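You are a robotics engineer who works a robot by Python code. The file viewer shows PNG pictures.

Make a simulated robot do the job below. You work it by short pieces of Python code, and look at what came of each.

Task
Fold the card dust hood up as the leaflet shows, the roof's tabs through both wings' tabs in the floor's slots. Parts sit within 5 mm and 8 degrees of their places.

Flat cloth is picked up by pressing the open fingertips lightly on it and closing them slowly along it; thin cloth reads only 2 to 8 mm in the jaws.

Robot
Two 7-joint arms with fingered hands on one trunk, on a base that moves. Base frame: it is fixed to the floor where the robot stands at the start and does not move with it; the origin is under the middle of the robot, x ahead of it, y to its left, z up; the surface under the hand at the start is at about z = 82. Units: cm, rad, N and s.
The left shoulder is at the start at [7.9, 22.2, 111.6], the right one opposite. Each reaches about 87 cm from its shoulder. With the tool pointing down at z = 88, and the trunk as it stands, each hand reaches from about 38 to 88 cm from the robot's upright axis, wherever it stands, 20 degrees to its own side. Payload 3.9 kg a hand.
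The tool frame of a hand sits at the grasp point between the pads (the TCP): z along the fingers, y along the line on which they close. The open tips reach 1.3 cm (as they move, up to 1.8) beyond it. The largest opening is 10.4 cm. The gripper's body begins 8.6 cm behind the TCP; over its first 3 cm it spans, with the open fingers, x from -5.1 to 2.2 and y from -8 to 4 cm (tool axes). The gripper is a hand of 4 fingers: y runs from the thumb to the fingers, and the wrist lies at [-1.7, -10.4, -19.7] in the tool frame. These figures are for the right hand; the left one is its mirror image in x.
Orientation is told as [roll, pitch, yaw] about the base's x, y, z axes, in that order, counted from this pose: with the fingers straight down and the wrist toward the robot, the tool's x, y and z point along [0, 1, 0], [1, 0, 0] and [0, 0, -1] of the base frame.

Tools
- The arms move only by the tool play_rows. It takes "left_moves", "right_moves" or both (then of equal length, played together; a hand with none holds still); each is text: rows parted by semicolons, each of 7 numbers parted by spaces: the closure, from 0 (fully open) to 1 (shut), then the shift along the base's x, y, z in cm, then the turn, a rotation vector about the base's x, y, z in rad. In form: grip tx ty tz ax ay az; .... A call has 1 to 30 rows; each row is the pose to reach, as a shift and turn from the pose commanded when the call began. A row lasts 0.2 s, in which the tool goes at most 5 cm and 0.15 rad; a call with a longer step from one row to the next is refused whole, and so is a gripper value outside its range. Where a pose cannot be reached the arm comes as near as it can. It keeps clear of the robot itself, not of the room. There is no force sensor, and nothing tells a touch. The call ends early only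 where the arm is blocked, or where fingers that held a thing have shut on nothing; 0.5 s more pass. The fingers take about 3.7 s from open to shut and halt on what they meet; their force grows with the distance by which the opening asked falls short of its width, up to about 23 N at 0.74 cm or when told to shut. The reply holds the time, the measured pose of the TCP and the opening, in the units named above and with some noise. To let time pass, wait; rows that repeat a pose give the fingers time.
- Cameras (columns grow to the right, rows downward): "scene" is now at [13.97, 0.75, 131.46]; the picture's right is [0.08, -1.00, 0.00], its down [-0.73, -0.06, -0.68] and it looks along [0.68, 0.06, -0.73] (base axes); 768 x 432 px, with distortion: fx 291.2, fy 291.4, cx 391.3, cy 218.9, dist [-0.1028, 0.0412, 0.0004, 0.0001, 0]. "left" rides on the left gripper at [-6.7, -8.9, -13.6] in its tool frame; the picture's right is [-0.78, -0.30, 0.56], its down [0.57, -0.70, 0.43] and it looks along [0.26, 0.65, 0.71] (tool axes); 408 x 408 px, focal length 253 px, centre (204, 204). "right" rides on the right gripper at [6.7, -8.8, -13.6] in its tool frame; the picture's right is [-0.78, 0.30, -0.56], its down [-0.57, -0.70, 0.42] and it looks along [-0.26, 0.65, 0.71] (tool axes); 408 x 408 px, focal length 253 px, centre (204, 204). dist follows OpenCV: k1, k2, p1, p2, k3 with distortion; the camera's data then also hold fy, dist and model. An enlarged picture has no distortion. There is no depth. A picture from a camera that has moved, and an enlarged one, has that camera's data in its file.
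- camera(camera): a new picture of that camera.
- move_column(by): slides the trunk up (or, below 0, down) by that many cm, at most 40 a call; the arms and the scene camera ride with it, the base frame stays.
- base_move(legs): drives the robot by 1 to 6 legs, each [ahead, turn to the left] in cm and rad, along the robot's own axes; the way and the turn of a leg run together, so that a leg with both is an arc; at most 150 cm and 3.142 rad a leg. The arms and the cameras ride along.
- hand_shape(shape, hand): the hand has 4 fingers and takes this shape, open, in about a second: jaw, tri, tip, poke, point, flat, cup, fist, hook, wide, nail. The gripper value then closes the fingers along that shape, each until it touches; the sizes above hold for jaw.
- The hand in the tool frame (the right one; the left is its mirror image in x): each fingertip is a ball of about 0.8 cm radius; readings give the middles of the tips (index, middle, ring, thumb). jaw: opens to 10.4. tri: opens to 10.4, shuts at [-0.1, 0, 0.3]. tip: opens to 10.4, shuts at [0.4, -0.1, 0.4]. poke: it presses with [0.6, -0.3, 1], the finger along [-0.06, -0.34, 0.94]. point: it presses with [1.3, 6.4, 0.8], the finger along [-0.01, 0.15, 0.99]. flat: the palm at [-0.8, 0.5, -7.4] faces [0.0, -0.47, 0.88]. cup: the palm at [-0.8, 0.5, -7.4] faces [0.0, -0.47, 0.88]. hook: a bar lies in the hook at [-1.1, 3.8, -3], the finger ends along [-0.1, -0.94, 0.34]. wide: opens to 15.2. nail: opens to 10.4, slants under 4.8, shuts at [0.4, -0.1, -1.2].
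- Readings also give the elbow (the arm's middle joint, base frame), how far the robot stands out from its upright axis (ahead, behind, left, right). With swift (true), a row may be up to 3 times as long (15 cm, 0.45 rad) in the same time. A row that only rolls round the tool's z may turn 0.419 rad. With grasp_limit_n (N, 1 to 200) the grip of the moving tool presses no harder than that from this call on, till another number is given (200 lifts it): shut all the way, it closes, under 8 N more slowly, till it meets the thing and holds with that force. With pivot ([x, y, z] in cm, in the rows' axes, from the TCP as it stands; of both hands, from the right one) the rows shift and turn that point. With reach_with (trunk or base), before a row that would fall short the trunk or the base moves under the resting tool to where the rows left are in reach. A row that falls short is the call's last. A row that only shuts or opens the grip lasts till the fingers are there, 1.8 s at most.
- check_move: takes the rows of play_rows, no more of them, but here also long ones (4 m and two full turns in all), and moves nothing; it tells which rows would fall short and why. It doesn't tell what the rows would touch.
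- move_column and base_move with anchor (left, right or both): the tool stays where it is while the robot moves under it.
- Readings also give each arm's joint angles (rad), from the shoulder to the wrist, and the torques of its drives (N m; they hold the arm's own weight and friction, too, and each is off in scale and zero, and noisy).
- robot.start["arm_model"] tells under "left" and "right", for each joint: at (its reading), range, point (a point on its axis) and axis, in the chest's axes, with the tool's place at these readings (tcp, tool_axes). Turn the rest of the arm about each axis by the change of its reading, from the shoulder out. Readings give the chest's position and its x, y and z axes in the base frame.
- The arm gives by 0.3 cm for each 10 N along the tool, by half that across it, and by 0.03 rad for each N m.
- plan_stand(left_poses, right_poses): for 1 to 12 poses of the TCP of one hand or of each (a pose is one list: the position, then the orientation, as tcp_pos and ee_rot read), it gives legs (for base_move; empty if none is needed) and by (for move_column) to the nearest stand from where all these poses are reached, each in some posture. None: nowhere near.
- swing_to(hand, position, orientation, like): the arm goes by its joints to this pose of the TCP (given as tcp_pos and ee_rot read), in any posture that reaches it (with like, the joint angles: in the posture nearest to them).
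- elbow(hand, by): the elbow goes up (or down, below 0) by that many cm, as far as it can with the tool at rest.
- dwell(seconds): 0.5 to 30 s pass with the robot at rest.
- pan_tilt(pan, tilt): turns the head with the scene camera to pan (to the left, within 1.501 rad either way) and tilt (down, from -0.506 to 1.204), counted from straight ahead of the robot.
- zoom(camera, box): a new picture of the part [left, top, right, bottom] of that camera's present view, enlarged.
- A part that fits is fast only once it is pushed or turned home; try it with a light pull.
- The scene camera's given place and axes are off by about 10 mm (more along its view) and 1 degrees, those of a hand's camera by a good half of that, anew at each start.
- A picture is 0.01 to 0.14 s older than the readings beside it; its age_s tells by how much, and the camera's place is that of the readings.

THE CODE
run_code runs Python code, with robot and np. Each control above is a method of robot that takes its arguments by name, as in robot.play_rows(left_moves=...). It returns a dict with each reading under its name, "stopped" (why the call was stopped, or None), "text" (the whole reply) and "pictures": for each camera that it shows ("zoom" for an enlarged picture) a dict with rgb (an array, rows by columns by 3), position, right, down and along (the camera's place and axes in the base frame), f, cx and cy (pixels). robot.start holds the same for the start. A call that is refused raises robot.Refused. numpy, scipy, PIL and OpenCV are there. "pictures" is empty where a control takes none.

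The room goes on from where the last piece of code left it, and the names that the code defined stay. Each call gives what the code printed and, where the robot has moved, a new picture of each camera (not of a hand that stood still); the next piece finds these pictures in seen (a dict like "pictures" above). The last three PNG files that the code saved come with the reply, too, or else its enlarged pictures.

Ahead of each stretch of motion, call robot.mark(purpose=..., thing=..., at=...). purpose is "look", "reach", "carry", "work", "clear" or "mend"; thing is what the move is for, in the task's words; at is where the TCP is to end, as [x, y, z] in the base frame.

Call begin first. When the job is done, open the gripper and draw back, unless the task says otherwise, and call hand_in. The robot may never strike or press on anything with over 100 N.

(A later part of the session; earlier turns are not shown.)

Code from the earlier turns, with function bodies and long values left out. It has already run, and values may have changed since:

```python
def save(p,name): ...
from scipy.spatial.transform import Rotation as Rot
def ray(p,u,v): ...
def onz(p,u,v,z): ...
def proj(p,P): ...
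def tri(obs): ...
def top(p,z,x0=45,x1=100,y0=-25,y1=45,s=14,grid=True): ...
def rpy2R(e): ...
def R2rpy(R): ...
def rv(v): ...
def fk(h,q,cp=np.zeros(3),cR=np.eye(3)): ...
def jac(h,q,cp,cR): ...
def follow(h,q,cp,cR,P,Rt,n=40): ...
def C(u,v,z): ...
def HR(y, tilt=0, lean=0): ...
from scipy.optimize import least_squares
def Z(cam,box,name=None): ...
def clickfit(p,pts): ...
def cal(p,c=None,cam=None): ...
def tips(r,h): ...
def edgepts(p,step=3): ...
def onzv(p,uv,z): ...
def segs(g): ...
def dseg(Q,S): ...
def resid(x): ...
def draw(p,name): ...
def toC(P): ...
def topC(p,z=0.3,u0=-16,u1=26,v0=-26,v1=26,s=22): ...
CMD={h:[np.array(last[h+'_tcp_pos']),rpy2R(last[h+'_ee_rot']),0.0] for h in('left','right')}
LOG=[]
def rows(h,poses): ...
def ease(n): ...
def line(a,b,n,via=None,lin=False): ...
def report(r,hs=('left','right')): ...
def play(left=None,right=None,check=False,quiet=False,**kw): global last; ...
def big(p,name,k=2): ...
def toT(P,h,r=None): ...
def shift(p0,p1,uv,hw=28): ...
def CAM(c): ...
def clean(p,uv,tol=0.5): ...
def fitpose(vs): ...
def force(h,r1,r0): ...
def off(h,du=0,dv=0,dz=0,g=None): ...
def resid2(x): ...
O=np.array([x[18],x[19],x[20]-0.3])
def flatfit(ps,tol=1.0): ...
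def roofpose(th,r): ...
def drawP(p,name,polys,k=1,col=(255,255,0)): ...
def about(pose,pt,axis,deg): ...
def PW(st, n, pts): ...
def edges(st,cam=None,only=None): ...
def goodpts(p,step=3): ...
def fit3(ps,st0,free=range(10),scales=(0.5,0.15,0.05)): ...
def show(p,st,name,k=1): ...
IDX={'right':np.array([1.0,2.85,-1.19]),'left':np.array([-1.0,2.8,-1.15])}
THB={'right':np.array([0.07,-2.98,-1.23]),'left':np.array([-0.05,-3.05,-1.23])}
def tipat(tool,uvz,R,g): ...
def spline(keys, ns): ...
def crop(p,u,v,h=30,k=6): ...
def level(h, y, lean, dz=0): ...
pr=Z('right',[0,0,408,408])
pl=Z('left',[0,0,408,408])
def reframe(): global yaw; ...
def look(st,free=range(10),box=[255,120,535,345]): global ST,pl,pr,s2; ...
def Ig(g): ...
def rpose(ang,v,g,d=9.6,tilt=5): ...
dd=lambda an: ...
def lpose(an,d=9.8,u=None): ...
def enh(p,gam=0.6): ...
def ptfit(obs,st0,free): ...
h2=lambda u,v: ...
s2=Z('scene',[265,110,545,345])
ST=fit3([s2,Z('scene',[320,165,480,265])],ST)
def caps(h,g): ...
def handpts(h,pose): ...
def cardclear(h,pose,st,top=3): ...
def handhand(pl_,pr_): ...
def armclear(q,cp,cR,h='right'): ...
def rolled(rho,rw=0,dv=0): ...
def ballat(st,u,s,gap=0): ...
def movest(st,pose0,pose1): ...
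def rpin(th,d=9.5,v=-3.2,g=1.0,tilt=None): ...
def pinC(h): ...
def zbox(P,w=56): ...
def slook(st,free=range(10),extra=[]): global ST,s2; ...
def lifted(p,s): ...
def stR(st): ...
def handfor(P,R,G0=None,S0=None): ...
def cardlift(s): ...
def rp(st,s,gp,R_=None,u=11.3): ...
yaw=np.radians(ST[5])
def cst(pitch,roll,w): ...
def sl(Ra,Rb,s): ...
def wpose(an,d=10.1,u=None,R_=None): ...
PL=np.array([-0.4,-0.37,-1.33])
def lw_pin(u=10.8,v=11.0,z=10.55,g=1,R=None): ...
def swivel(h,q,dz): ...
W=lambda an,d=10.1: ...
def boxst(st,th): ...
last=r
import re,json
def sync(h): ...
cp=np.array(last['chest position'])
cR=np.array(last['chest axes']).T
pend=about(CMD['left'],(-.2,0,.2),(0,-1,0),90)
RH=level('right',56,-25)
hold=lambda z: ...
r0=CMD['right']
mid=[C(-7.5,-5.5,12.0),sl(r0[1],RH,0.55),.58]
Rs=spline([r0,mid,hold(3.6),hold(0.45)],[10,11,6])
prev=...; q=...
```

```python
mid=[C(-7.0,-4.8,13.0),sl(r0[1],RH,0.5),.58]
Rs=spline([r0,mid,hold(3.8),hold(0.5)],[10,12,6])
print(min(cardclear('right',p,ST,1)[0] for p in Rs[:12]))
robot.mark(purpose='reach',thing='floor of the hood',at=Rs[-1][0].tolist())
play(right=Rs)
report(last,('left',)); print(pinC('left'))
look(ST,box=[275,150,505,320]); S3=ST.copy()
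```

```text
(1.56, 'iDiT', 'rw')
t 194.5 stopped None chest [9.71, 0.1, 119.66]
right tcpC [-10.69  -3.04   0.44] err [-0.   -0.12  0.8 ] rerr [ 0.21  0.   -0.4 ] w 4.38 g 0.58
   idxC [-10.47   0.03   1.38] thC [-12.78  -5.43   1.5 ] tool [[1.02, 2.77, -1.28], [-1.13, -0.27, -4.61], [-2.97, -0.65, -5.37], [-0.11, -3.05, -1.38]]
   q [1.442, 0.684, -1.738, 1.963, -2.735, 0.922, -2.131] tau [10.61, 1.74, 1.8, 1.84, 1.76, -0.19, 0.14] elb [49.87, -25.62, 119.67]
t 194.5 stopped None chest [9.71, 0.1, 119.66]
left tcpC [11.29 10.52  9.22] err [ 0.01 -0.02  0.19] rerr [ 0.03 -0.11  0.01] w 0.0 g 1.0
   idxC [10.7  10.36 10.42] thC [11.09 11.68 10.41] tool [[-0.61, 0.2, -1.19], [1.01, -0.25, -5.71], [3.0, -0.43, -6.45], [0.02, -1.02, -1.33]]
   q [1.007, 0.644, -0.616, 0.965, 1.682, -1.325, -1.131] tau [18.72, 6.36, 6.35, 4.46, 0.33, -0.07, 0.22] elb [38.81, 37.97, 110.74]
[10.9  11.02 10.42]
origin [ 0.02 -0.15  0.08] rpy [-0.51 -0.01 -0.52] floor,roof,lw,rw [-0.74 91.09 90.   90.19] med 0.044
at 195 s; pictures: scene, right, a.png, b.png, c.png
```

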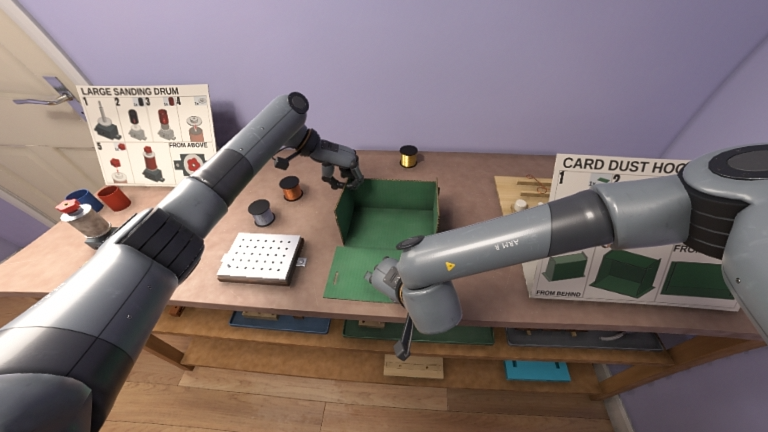

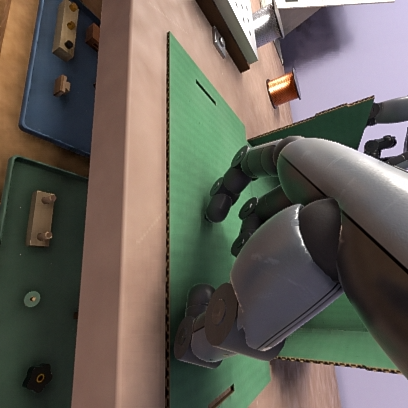

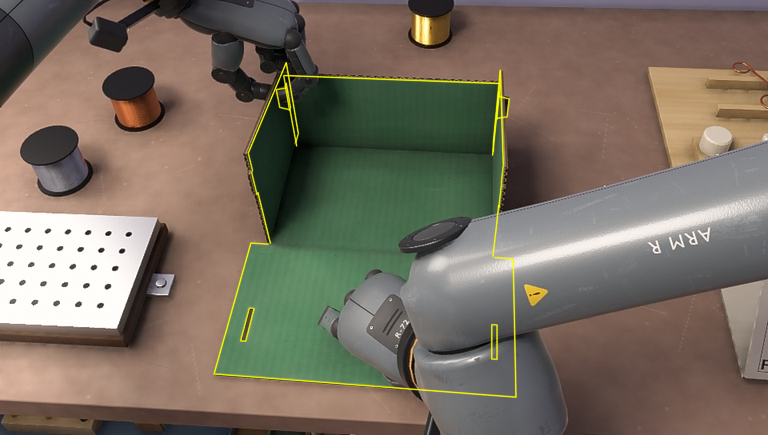

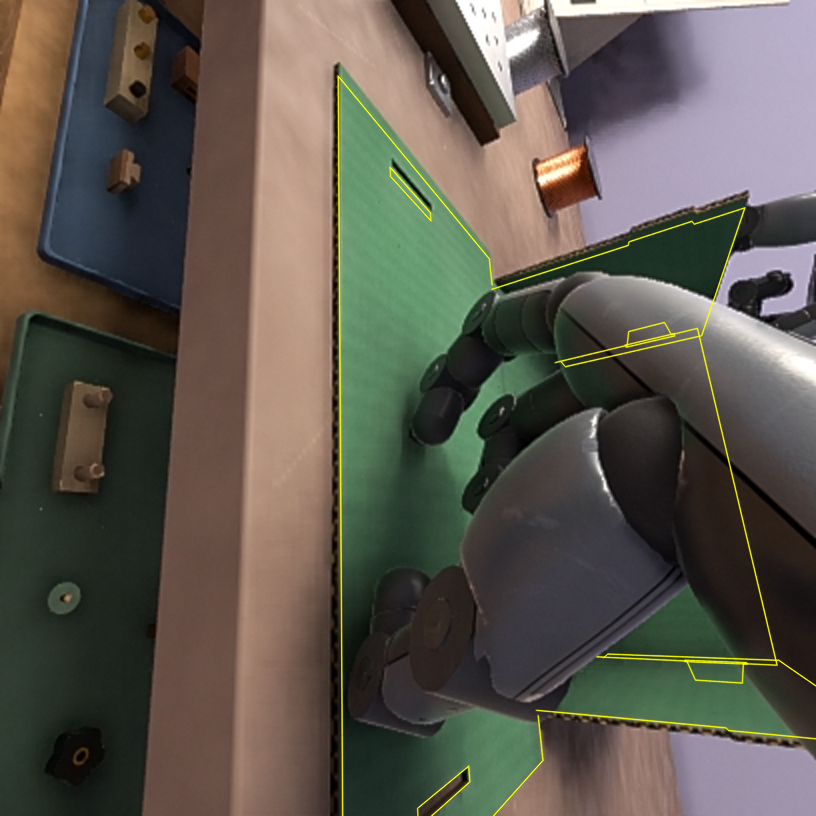

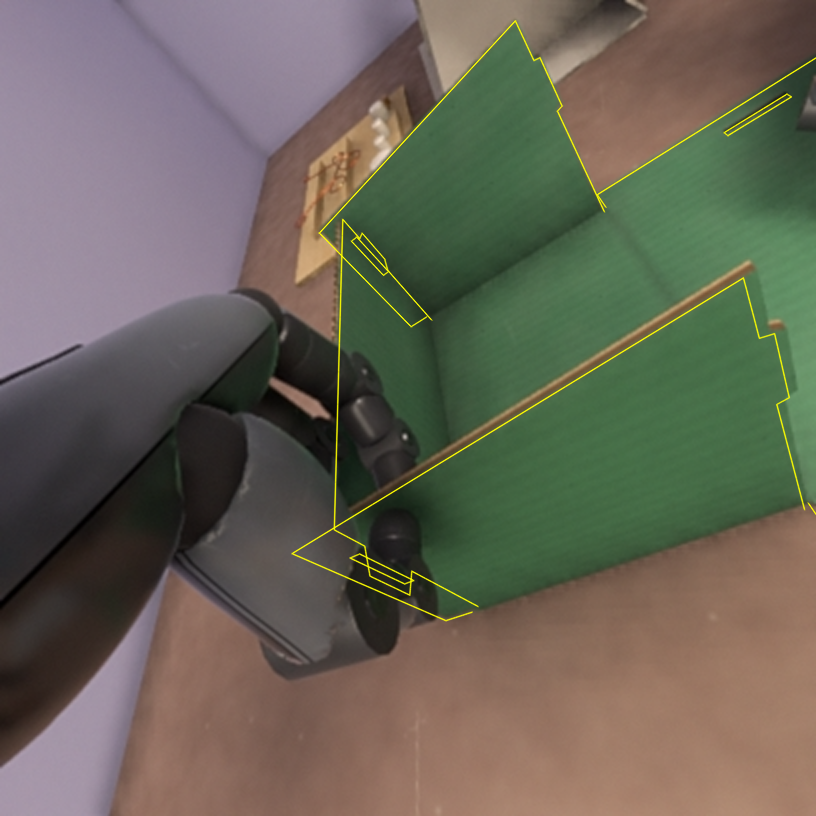

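```python
slook(ST); ST[:2]=(ST[:2]+S3[:2])/2; ST[5]=(ST[5]+S3[5])/2
ST[2]=O[2]+.05; ST[3:5]=0; ST[6]=0; ST[7:]=90.3; reframe(); print(ST,pinC('left')); ST0=ST.copy()
LB=list(CMD['left']); r00=last
def larc(th,rad=0.15,vin=0.05):
    p=[LB[0]+rv([0,0,yaw])@np.array([-.73*rad,-vin,-.68*rad]),LB[1],1.0]
    return about(p,(-.2,0,.2),(0,-1,0),th)
Ls=[larc(45*s,0.15*min(1,3*s),0.05*s) for s in ease(10)]
play(Ls,check=True)
robot.mark(purpose='work',thing='back of the hood',at=Ls[-1][0].tolist())
play(Ls); print(pinC('left'),pinC('right'))
look(boxst(ST0,45),box=[275,130,505,320])
```

```text
origin [-0.14 -0.2   0.17] rpy [ 0.02  0.07 -0.19] floor,roof,lw,rw [ 0.41 90.61 89.52 90.79] med 0.018
[66.23 13.71 81.77  0.    0.    6.48  0.   90.3  90.3  90.3 ] [10.89 11.26 10.42]
every row is in reach
left fingertips at the last pose, as now bent (base frame): [[65.3, 24.3, 96.6], [63.1, 25.5, 100.8], [63.8, 26.1, 102.7], [65.5, 25.8, 96.9]]
t 196.8 stopped None chest [9.67, 0.03, 119.55]
left tcpC [ 1.75 11.14 14.69] err [0.08 0.41 0.28] rerr [ 0.06 -0.04  0.43] w 0.0 g 1.0
   idxC [ 0.48 10.97 15.12] thC [ 0.75 12.29 15.39] tool [[-0.61, 0.2, -1.19], [1.01, -0.25, -5.71], [3.0, -0.43, -6.45], [0.02, -1.02, -1.33]]
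   q [0.243, 1.066, -0.374, 2.117, 1.302, -0.597, -1.086] tau [8.32, 5.08, 4.63, 6.93, 0.87, -0.03, 0.48] elb [19.09, 48.17, 105.88]
[ 0.62 11.63 15.25] [-11.85  -2.33   1.55]
origin [-0.35  0.57  0.46] rpy [  0.22 -41.97   2.34] floor,roof,lw,rw [40.1  91.84 91.63 90.58] med 0.045
at 197 s; pictures: scene, left, a.png, b.png, c.png
```

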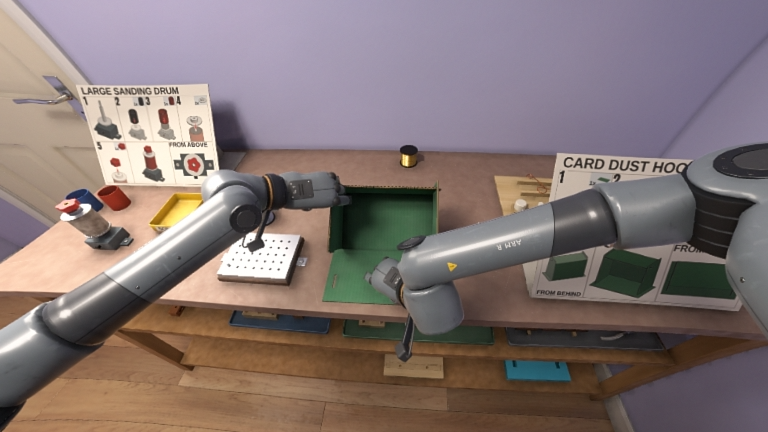

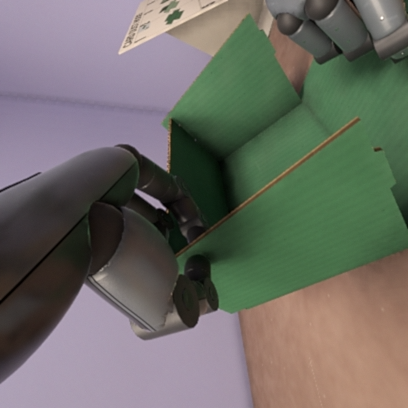

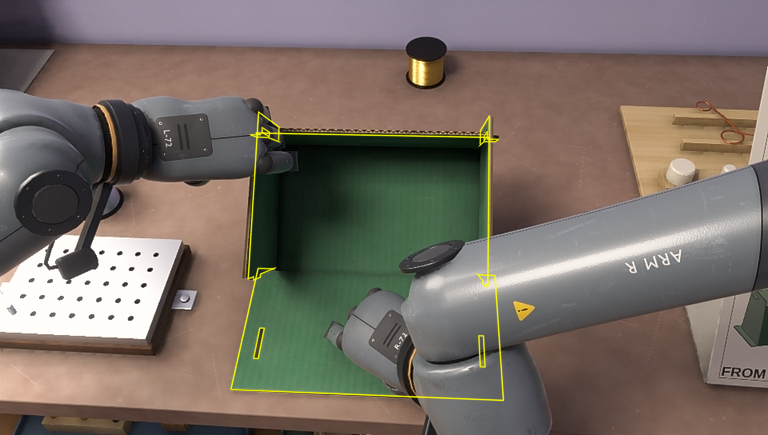

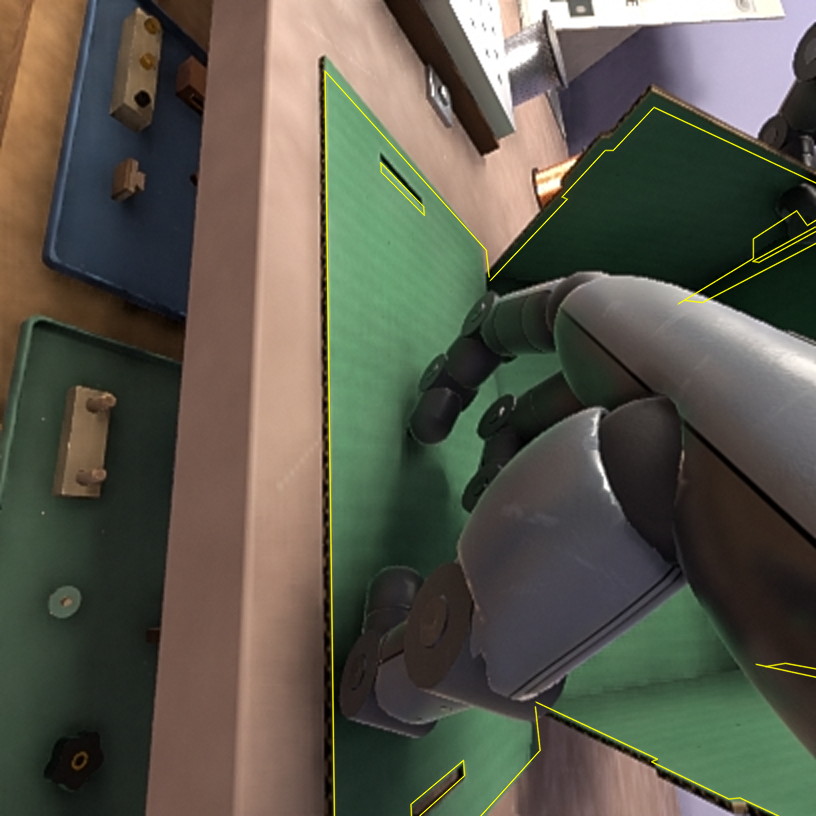

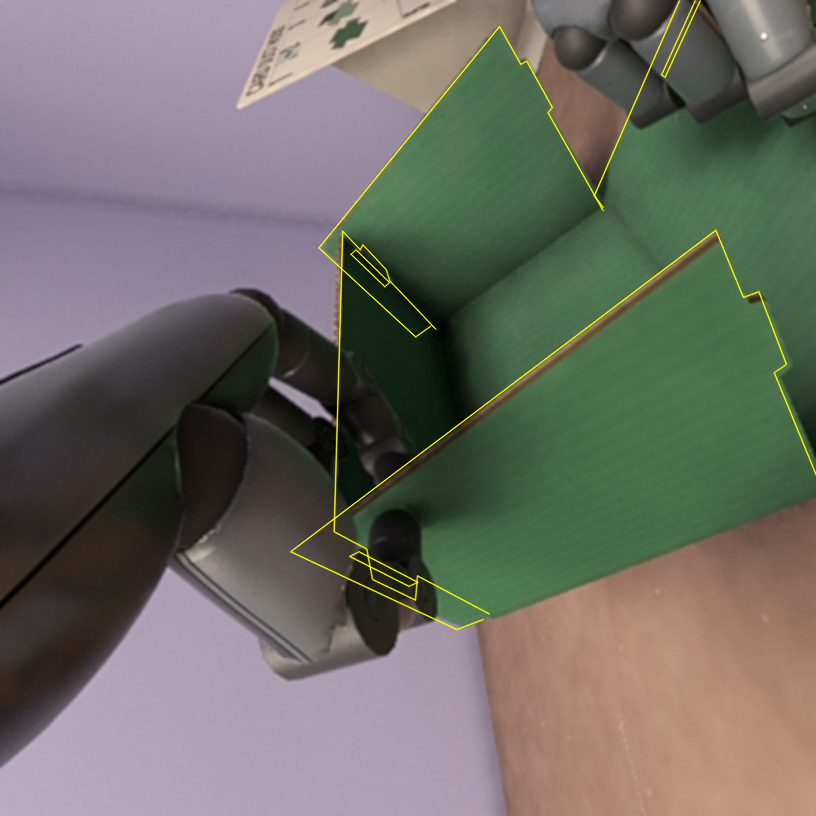

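```python
def flatfit(ps,x0,free=range(7),scales=(0.5,0.15,0.05)):
    # x: ox,oy,yaw,th,roof,lw,rw with the floor flat on the table
    free=list(free); vs=[(cal(p),goodpts(p)) for p in ps]; x0=np.array(x0,float)
    mk=lambda x: boxst(np.r_[x[0],x[1],O[2]+.05,0,0,x[2],0,x[4:7]],x[3])
    def f(y):
        x=x0.copy(); x[free]=y; st=mk(x); out=[]
        for q,uv in vs:
            E=edges(st,q['position']); dep=(E-q['position'])@q['along']; E=E[dep.min(1)>3]
            S=proj(q,E.reshape(-1,3)).reshape(-1,2,2); out.append(dseg(uv,S)*np.linalg.norm(C(-5,0,3)-q['position'])/q['f'])
        return np.r_[np.concatenate(out),(y-x0[free])*0.003]
    y=x0[free]
    for fs in scales: s=least_squares(f,y,loss='cauchy',f_scale=fs,max_nfev=30); y=s.x
    x=x0.copy(); x[free]=y; print('origin',toC([x[0],x[1],O[2]])[:2],'dyaw',round(x[2]-np.degrees(yaw),2),'th,roof,lw,rw',x[3:],'med',np.median(np.abs(s.fun)).round(3)); return x,mk(x)
x0=np.r_[ST[:2],ST[5],42,90.3,90.3,90.3]
for ps in ([s2],[pr],[pl],[s2,pr,pl]): X,st=flatfit(ps,x0,range(4))
X,st=flatfit([s2,pr,pl],X)
show(s2,st,'a.png'); show(pr,st,'b.png',2)
```

```text
origin [-0.48  0.54] dyaw 2.37 th,roof,lw,rw [42.25 90.3  90.3  90.3 ] med 0.021
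origin [-0.68  0.93] dyaw 2.5 th,roof,lw,rw [39.11 90.3  90.3  90.3 ] med 0.013
origin [-0.49  0.35] dyaw 2.21 th,roof,lw,rw [40.67 90.3  90.3  90.3 ] med 0.1
origin [-0.66  0.52] dyaw 2.53 th,roof,lw,rw [41.4 90.3 90.3 90.3] med 0.062
origin [-0.54  0.47] dyaw 2.02 th,roof,lw,rw [40.65 91.34 91.03 90.62] med 0.057
at 197 s; pictures: a.png, b.png
```

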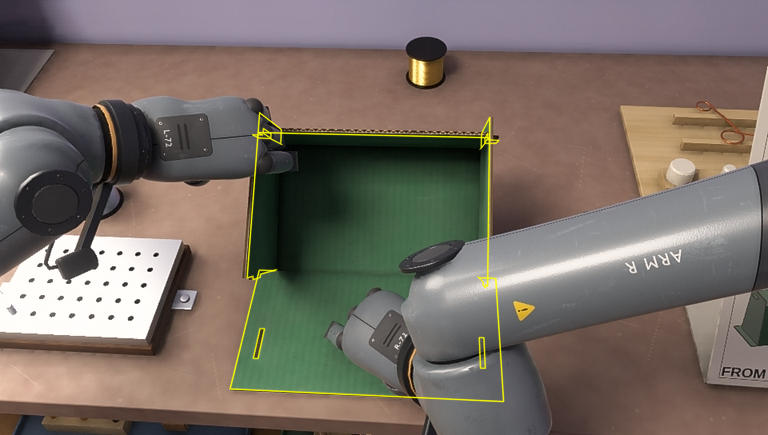

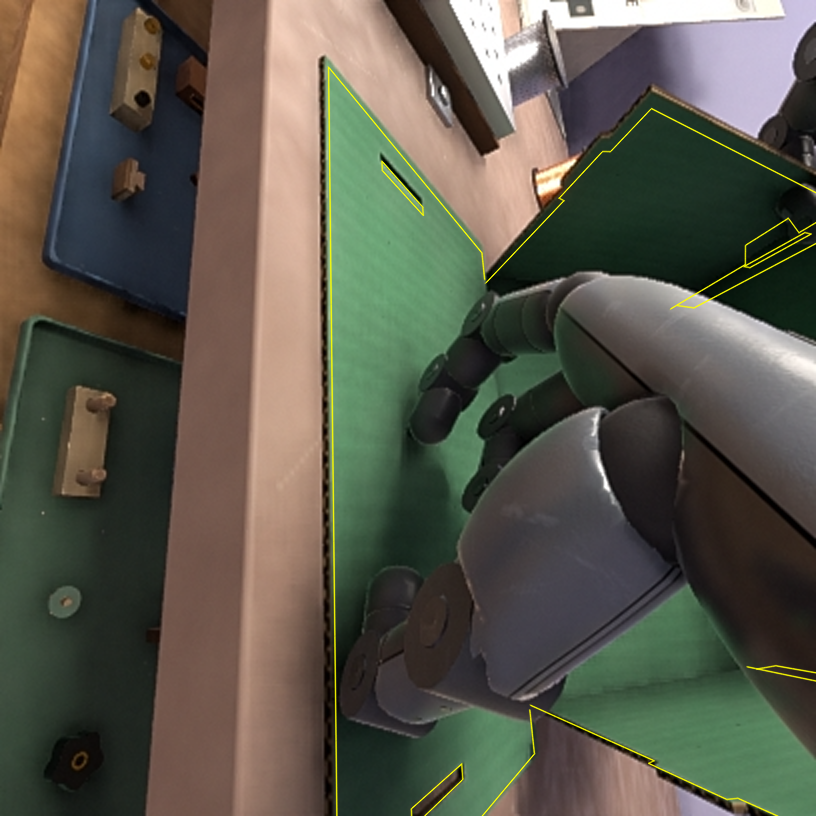

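```python
ST0=np.r_[C(-0.55,0.5,0.05),0,0,np.degrees(yaw)+2.3,0,90.3,90.3,90.3]; ST=ST0.copy(); reframe(); print(pinC('left'))
LB=list(CMD['left'])
Ls=[about([LB[0]+rv([0,0,yaw])@np.array([0,0.2*s,0]),LB[1],1.0],(-.2,0,.2),(0,-1,0),40*s) for s in ease(10)]
print(min((round(float(toC(P)[:,2].min()-r),1),n) for n,P,r in handpts('left',Ls[-1])),handhand(Ls[-1],[np.array(last['right_tcp_pos']),CMD['right'][1],.58]))
ok=play(Ls,check=True)
if ok:
    robot.mark(purpose='work',thing='back of the hood',at=Ls[-1][0].tolist())
    play(Ls); print(pinC('left'),pinC('right'))
    look(boxst(ST0,80),box=[275,150,505,340])
    x0=np.r_[ST0[:2],ST0[5],80,90.3,90.3,90.3]
    for ps in ([s2],[pr],[pl],[s2,pr,pl]): X,st=flatfit(ps,x0,range(4))
```

```text
[ 1.61 11.07 15.25]
(3.1, 'KK') (4.8, 'iMiP', 'mMP')
every row is in reach
left fingertips at the last pose, as now bent (base frame): [[55.6, 23.0, 94.1], [51.3, 23.8, 96.1], [50.6, 24.3, 98.0], [55.6, 24.4, 94.6]]
t 199.2 stopped None chest [9.54, 0.01, 119.55]
left tcpC [-7.33 10.57 13.24] err [-0.16  0.23  0.33] rerr [-0.06 -0.33  0.39] w 0.0 g 1.0
   idxC [-8.58 10.44 12.75] thC [-8.51 11.76 13.16] tool [[-0.61, 0.2, -1.19], [1.01, -0.25, -5.71], [3.0, -0.43, -6.45], [0.02, -1.02, -1.33]]
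   q [-0.291, 1.129, -0.48, 2.316, 0.881, 0.265, -1.546] tau [2.99, 5.0, 2.03, 6.14, -0.44, -0.43, 0.41] elb [6.88, 47.75, 106.14]
[-8.54 11.1  12.95] [-11.41  -2.27   1.6 ]
origin [-0.09  0.39  0.52] rpy [  0.73 -80.78  -0.17] floor,roof,lw,rw [79.89 54.96 90.73 89.42] med 0.03
origin [-6.12 -0.05] dyaw 0.31 th,roof,lw,rw [33.07 90.3  90.3  90.3 ] med 0.019
origin [-0.17  0.31] dyaw 0.54 th,roof,lw,rw [79.96 90.3  90.3  90.3 ] med 0.024
origin [ 0.19 -0.07] dyaw 0.49 th,roof,lw,rw [80.68 90.3  90.3  90.3 ] med 0.024
origin [-0.18  0.28] dyaw 0.54 th,roof,lw,rw [80.02 90.3  90.3  90.3 ] med 0.059
at 199 s; pictures: scene, left, a.png, b.png, c.png
```

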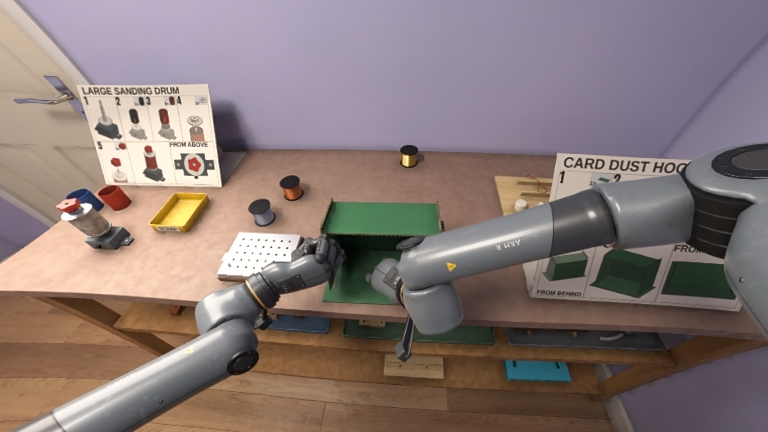

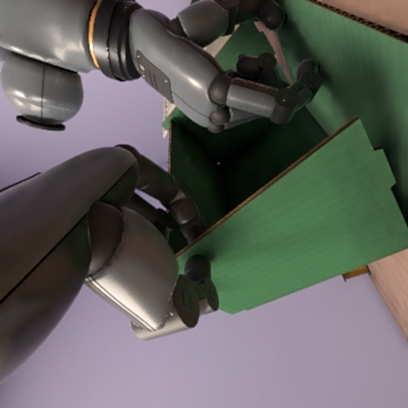

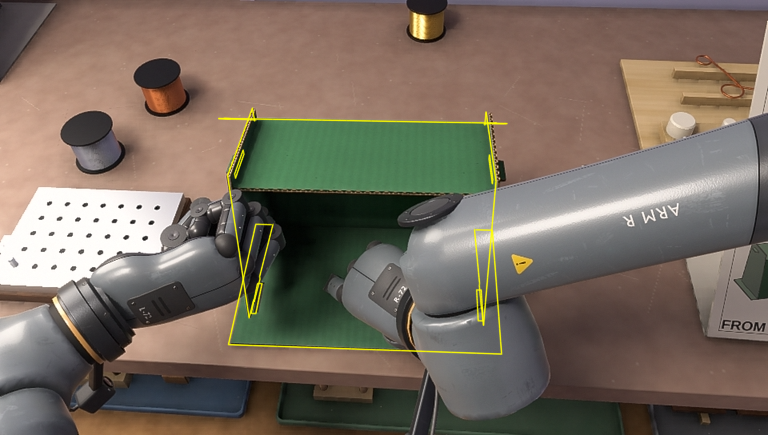

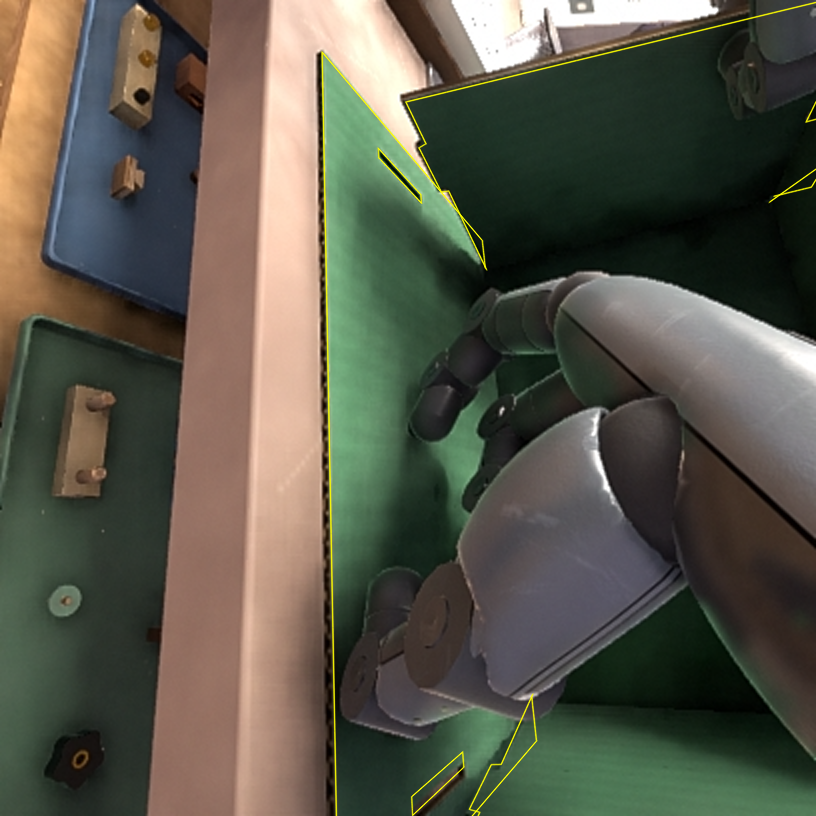

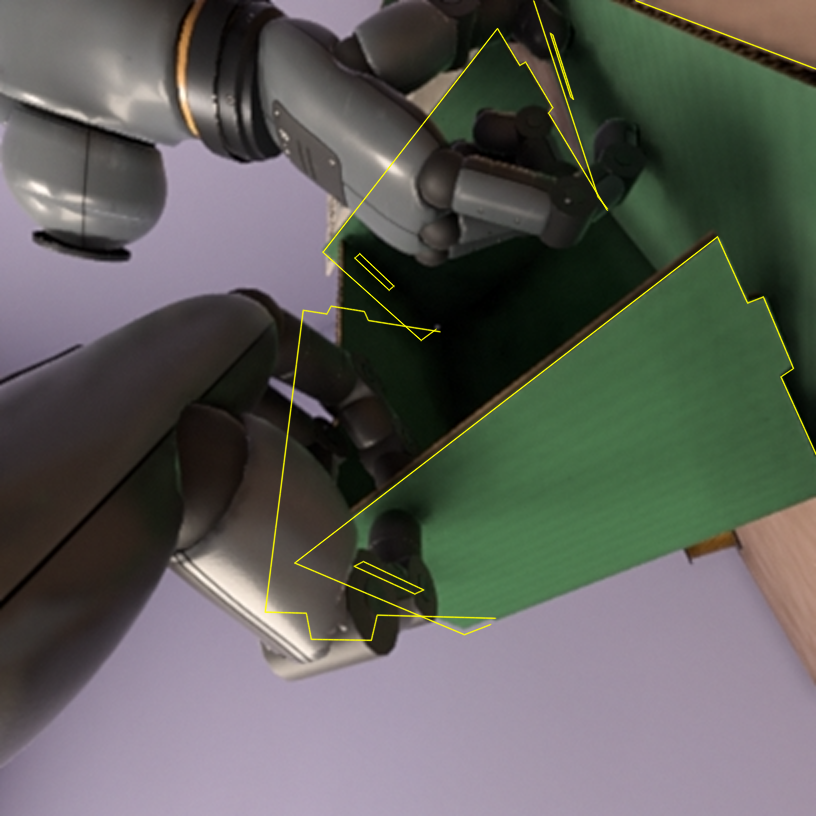

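```python
r80_=last; LB=list(CMD['left'])
Ls=[about([LB[0]+rv([0,0,yaw])@np.array([0,0.05*s,0]),LB[1],1.0],(-.3,0,.2),(0,-1,0),9.0*s) for s in ease(6)]
print([toC(P)[0].round(1) for n,P,r in handpts('left',Ls[-1]) if n=='KK'])
# the hand is already 4 deg ahead of the box: keep the pinch on the arc but turn the hand less, so that its camera stays above the table
for k,s in enumerate(ease(6)):
    pc=Ls[k][0]+Ls[k][1]@PL; R_=about(LB,(0,0,0),(0,-1,0),5.0*s)[1]; Ls[k]=[pc-R_@PL,R_,1.0]
print([toC(P)[0].round(1) for n,P,r in handpts('left',Ls[-1]) if n=='KK'])
robot.mark(purpose='work',thing='back of the hood',at=Ls[-1][0].tolist())
play(Ls); print(pinC('left'),pinC('right'),force('left',last,r80_))
pr=Z('right',[0,0,408,408]); pl=Z('left',[0,0,408,408])
x0=np.r_[ST0[:2],ST0[5]+.5,88.5,90.3,90.3,90.3]
for ps in ([pr],[pl]): X,st=flatfit(ps,x0,range(4))
big(enh(Z('right',[150,30,260,140])),'a.png'); big(enh(Z('right',[180,318,270,408])),'b.png'); big(enh(Z('left',[248,0,408,160+60])),'c.png')
```

```text
[array([-21.3,  20.7,   2.1])]
[array([-21.9,  20.7,   2.9])]
t 200.9 stopped None chest [9.52, 0.03, 119.54]
left tcpC [-9.01 10.62 12.22] err [0.02 0.23 0.63] rerr [-0.17 -0.18  0.23] w 0.0 g 1.0
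   idxC [-10.22  10.49  11.62] thC [-10.18  11.81  12.04] tool [[-0.61, 0.2, -1.19], [1.01, -0.25, -5.71], [3.0, -0.43, -6.45], [0.02, -1.02, -1.33]]
   q [-0.3, 1.157, -0.574, 2.279, 0.833, 0.428, -1.611] tau [1.46, 6.36, 2.27, 3.61, -0.21, -0.63, 0.45] elb [6.45, 48.19, 106.69]
[-10.2   11.15  11.83] [-11.28  -2.11   1.47] [-1.48  5.49 -1.44]
origin [-0.17  0.24] dyaw 0.61 th,roof,lw,rw [89.18 90.3  90.3  90.3 ] med 0.017
origin [ 1.13 -0.78] dyaw 0.97 th,roof,lw,rw [89.35 90.3  90.3  90.3 ] med 0.018
at 201 s; pictures: scene, left, a.png, b.png, c.png
```

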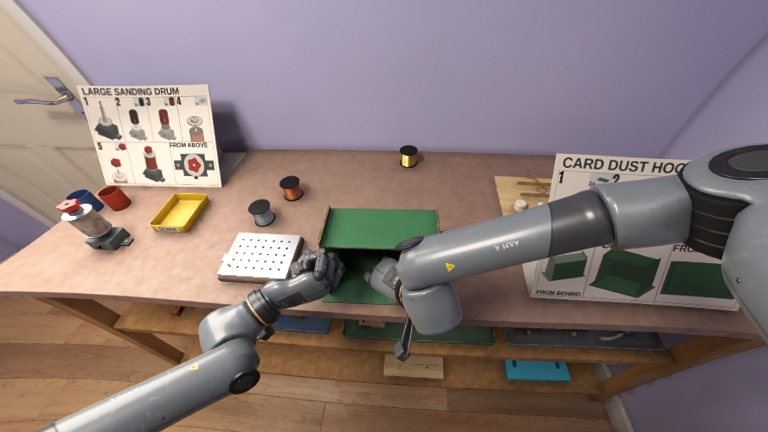

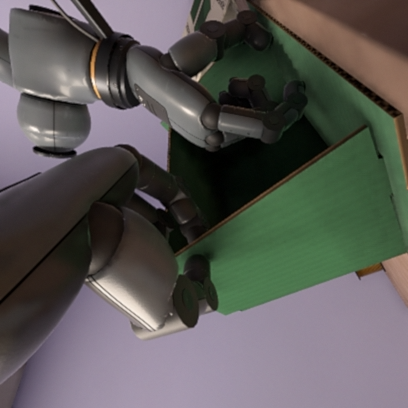

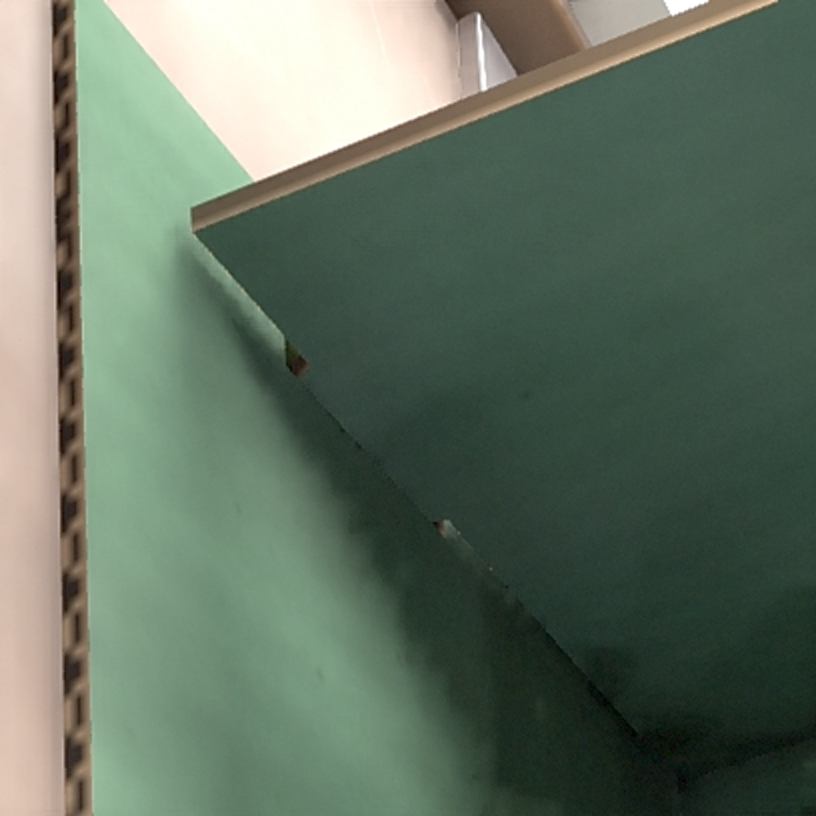

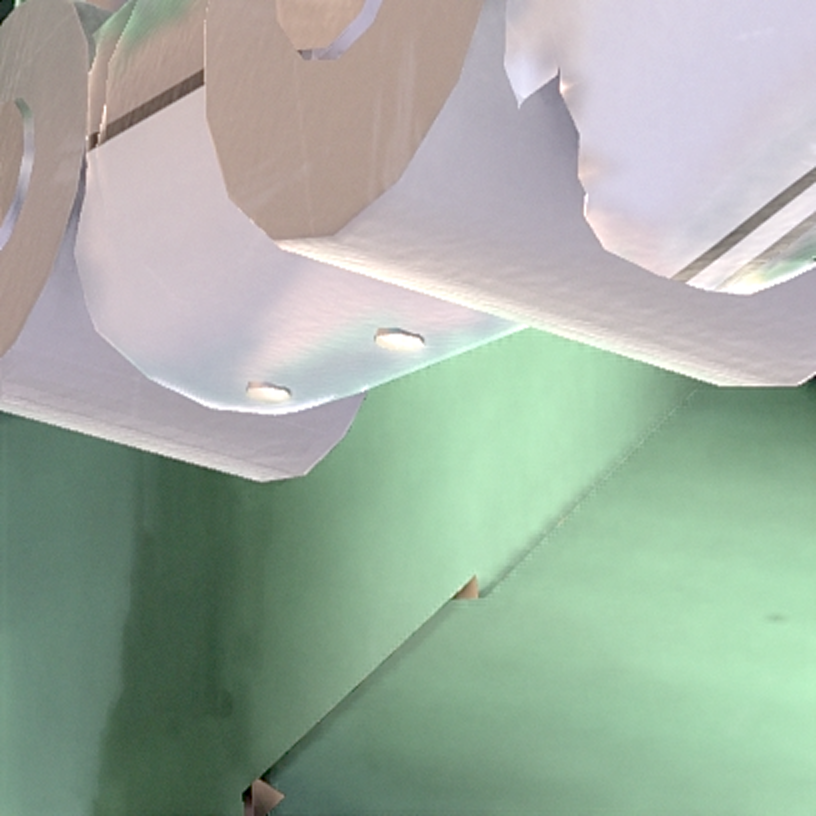

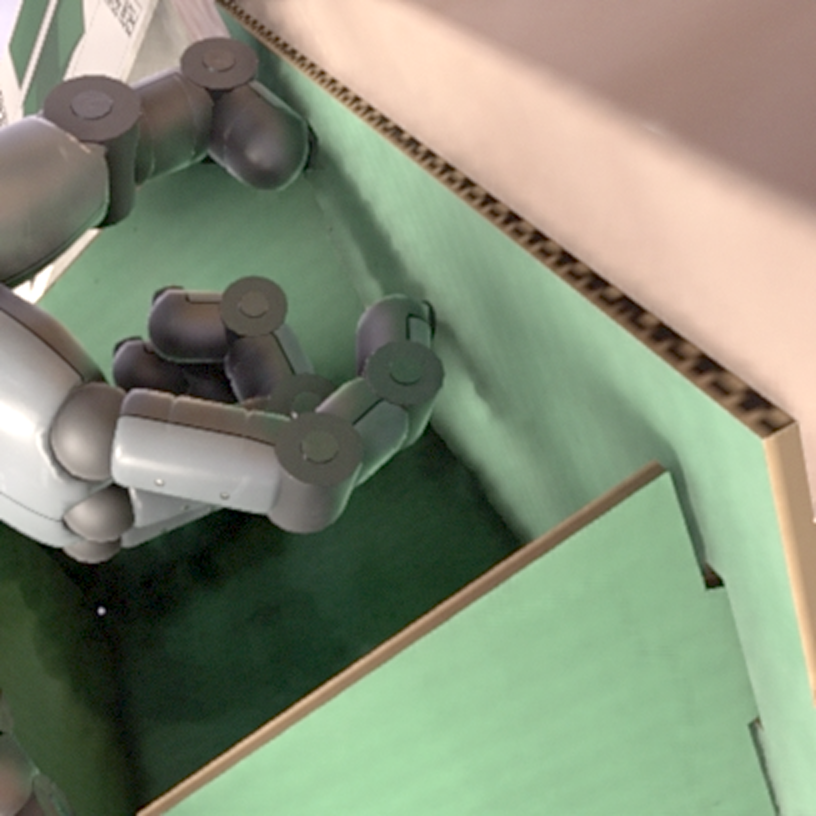

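```python
r89=last; L89=list(CMD['left'])
Ls=line(CMD['left'],off('left',-0.2,0,-1.05),5)
robot.mark(purpose='work',thing="wings' tabs",at=Ls[-1][0].tolist())
play(Ls); print(pinC('left'),pinC('right'),force('left',last,r80_))
pr=Z('right',[0,0,408,408]); pl=Z('left',[0,0,408,408])
x0=np.r_[ST0[:2],ST0[5]+.5,90,90.3,90.3,90.3]
for ps in ([pr],[pl]): X,st=flatfit(ps,x0,range(4))
def tabpics():
    big(enh(Z('right',[150,30,260,140])),'a.png'); big(enh(Z('right',[180,318,270,408])),'b.png'); big(enh(Z('left',[288,90,408,210])),'c.png')
tabpics()
```

```text
t 202.4 stopped None chest [9.43, 0.07, 119.55]
left tcpC [-9.22 10.56 11.45] err [0.01 0.17 0.91] rerr [-0.4  -0.3   0.25] w 0.0 g 1.0
   idxC [-10.43  10.43  10.85] thC [-10.37  11.92  11.65] tool [[-0.61, 0.2, -1.19], [1.01, -0.25, -5.71], [3.0, -0.43, -6.45], [0.43, -1.12, -1.33]]
   q [-0.29, 1.148, -0.6, 2.26, 0.817, 0.445, -1.609] tau [-0.26, 6.25, -0.93, 2.06, 0.19, -2.15, 0.6] elb [6.56, 47.93, 106.54]
[-10.4   11.17  11.25] [-11.28  -2.11   1.47] [-0.62  1.62 -8.01]
origin [-0.2   0.28] dyaw 0.62 th,roof,lw,rw [90.12 90.3  90.3  90.3 ] med 0.02
origin [ 1.08 -1.06] dyaw 0.28 th,roof,lw,rw [90.19 90.3  90.3  90.3 ] med 0.041
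at 202 s; pictures: scene, left, a.png, b.png, c.png
```

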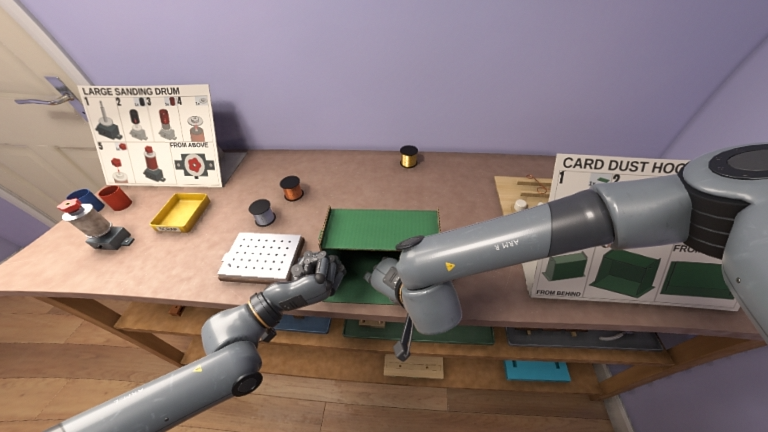

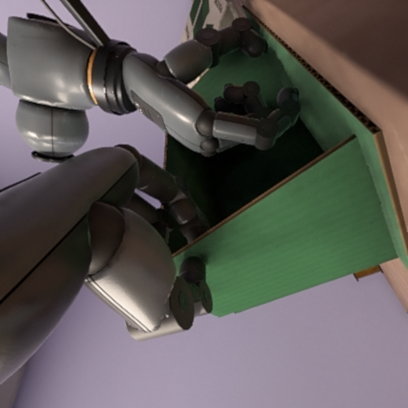

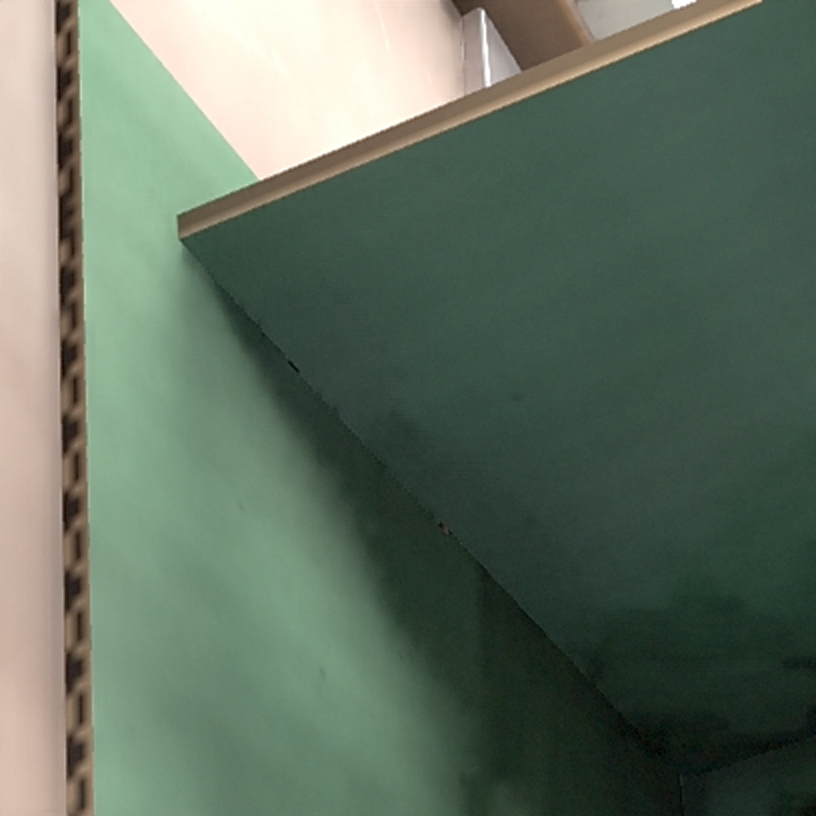

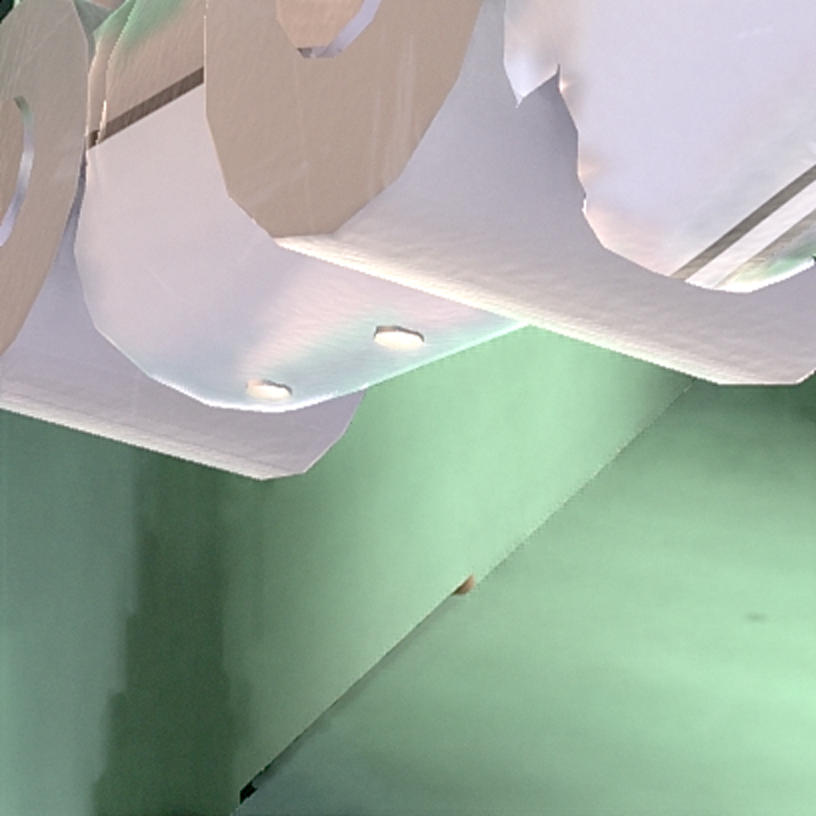

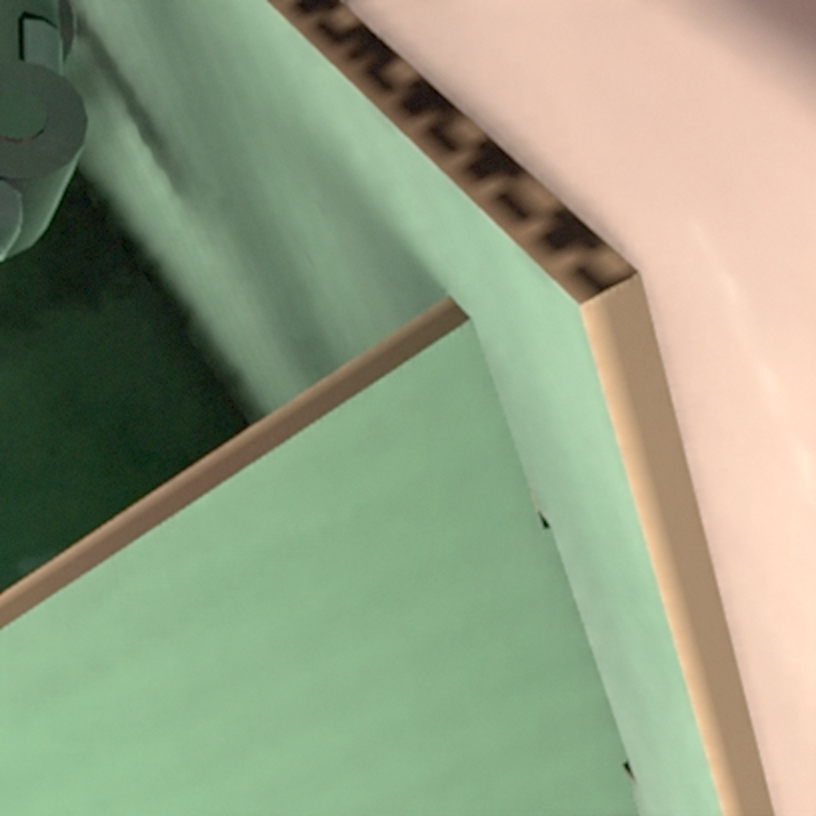

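```python
STF=boxst(np.r_[C(-.1,.15,.05),0,0,np.degrees(yaw)+.6,0,90.3,90.3,90.3],90)
ra=off('right',0,0,1.3); rb=off('right',-1.5,0,2.6); rc=off('right',-10,-2.5,6.0)
Rs=spline([CMD['right'],ra,rb,rc],[3,2,7])
print([[c for c in cardclear('right',p,STF,60) if c[2]!='floor'][0] for p in Rs]); print([handhand(CMD['left'],p)[0] for p in Rs])
if play(right=Rs,check=True):
    robot.mark(purpose='clear',thing='floor of the hood',at=Rs[-1][0].tolist())
    play(right=Rs); report(last,('left',)); print(pinC('left'),force('left',last,r80_))
    big(enh(Z('right',[0,0,408,408])),'a.png'); big(enh(Z('left',[208,10,408,290])),'c.png')
```

```text
[(2.25, 'PF', 'roof'), (1.91, 'PF', 'roof'), (1.56, 'PF', 'roof'), (1.7, 'PF', 'roof'), (1.58, 'rMrP', 'roof'), (1.54, 'rMrP', 'roof'), (2.37, 'rMrP', 'roof'), (3.54, 'rMrP', 'roof'), (4.71, 'rMrP', 'roof'), (5.73, 'rMrP', 'roof'), (6.45, 'rMrP', 'roof'), (6.72, 'rMrP', 'roof')]
[4.6, 4.5, 4.2, 3.9, 3.5, 3.3, 3.3, 3.6, 4.5, 5.5, 6.2, 6.5]
every row is in reach
right fingertips at the last pose, as now bent (base frame): [[46.3, 8.9, 88.1], [45.2, 5.5, 91.9], [46.2, 4.5, 93.4], [44.5, 3.1, 88.3]]
t 205.8 stopped None chest [9.62, 0.09, 119.52]
right tcpC [-20.37  -5.22   5.7 ] err [-0.19  0.19  0.06] rerr [-0.14 -0.21 -0.14] w 4.28 g 0.58
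   idxC [-19.9  -2.2   6.4] thC [-22.54  -7.44   6.71] tool [[0.96, 2.81, -1.01], [-1.13, -0.27, -4.61], [-2.97, -0.65, -5.37], [-0.03, -2.98, -1.35]]
   q [1.494, 0.792, -1.714, 2.367, -2.735, 1.199, -2.03] tau [16.75, 2.96, 7.03, 2.14, -0.36, 0.15, 0.11] elb [49.34, -28.02, 122.04]
t 205.8 stopped None chest [9.62, 0.09, 119.52]
left tcpC [-9.19 10.56 11.43] err [0.04 0.18 0.89] rerr [-0.4  -0.24  0.24] w 0.0 g 1.0
   idxC [-10.4   10.44  10.83] thC [-10.28  11.87  11.42] tool [[-0.61, 0.2, -1.19], [1.01, -0.25, -5.71], [3.0, -0.43, -6.45], [0.21, -1.12, -1.27]]
   q [-0.295, 1.15, -0.597, 2.264, 0.815, 0.447, -1.611] tau [-0.81, 5.78, 0.42, 0.98, 0.56, -2.19, 0.53] elb [6.69, 48.02, 106.46]
[-10.34  11.16  11.12] [ 1.53  4.15 -8.43]
at 206 s; pictures: scene, right, a.png, c.png
```

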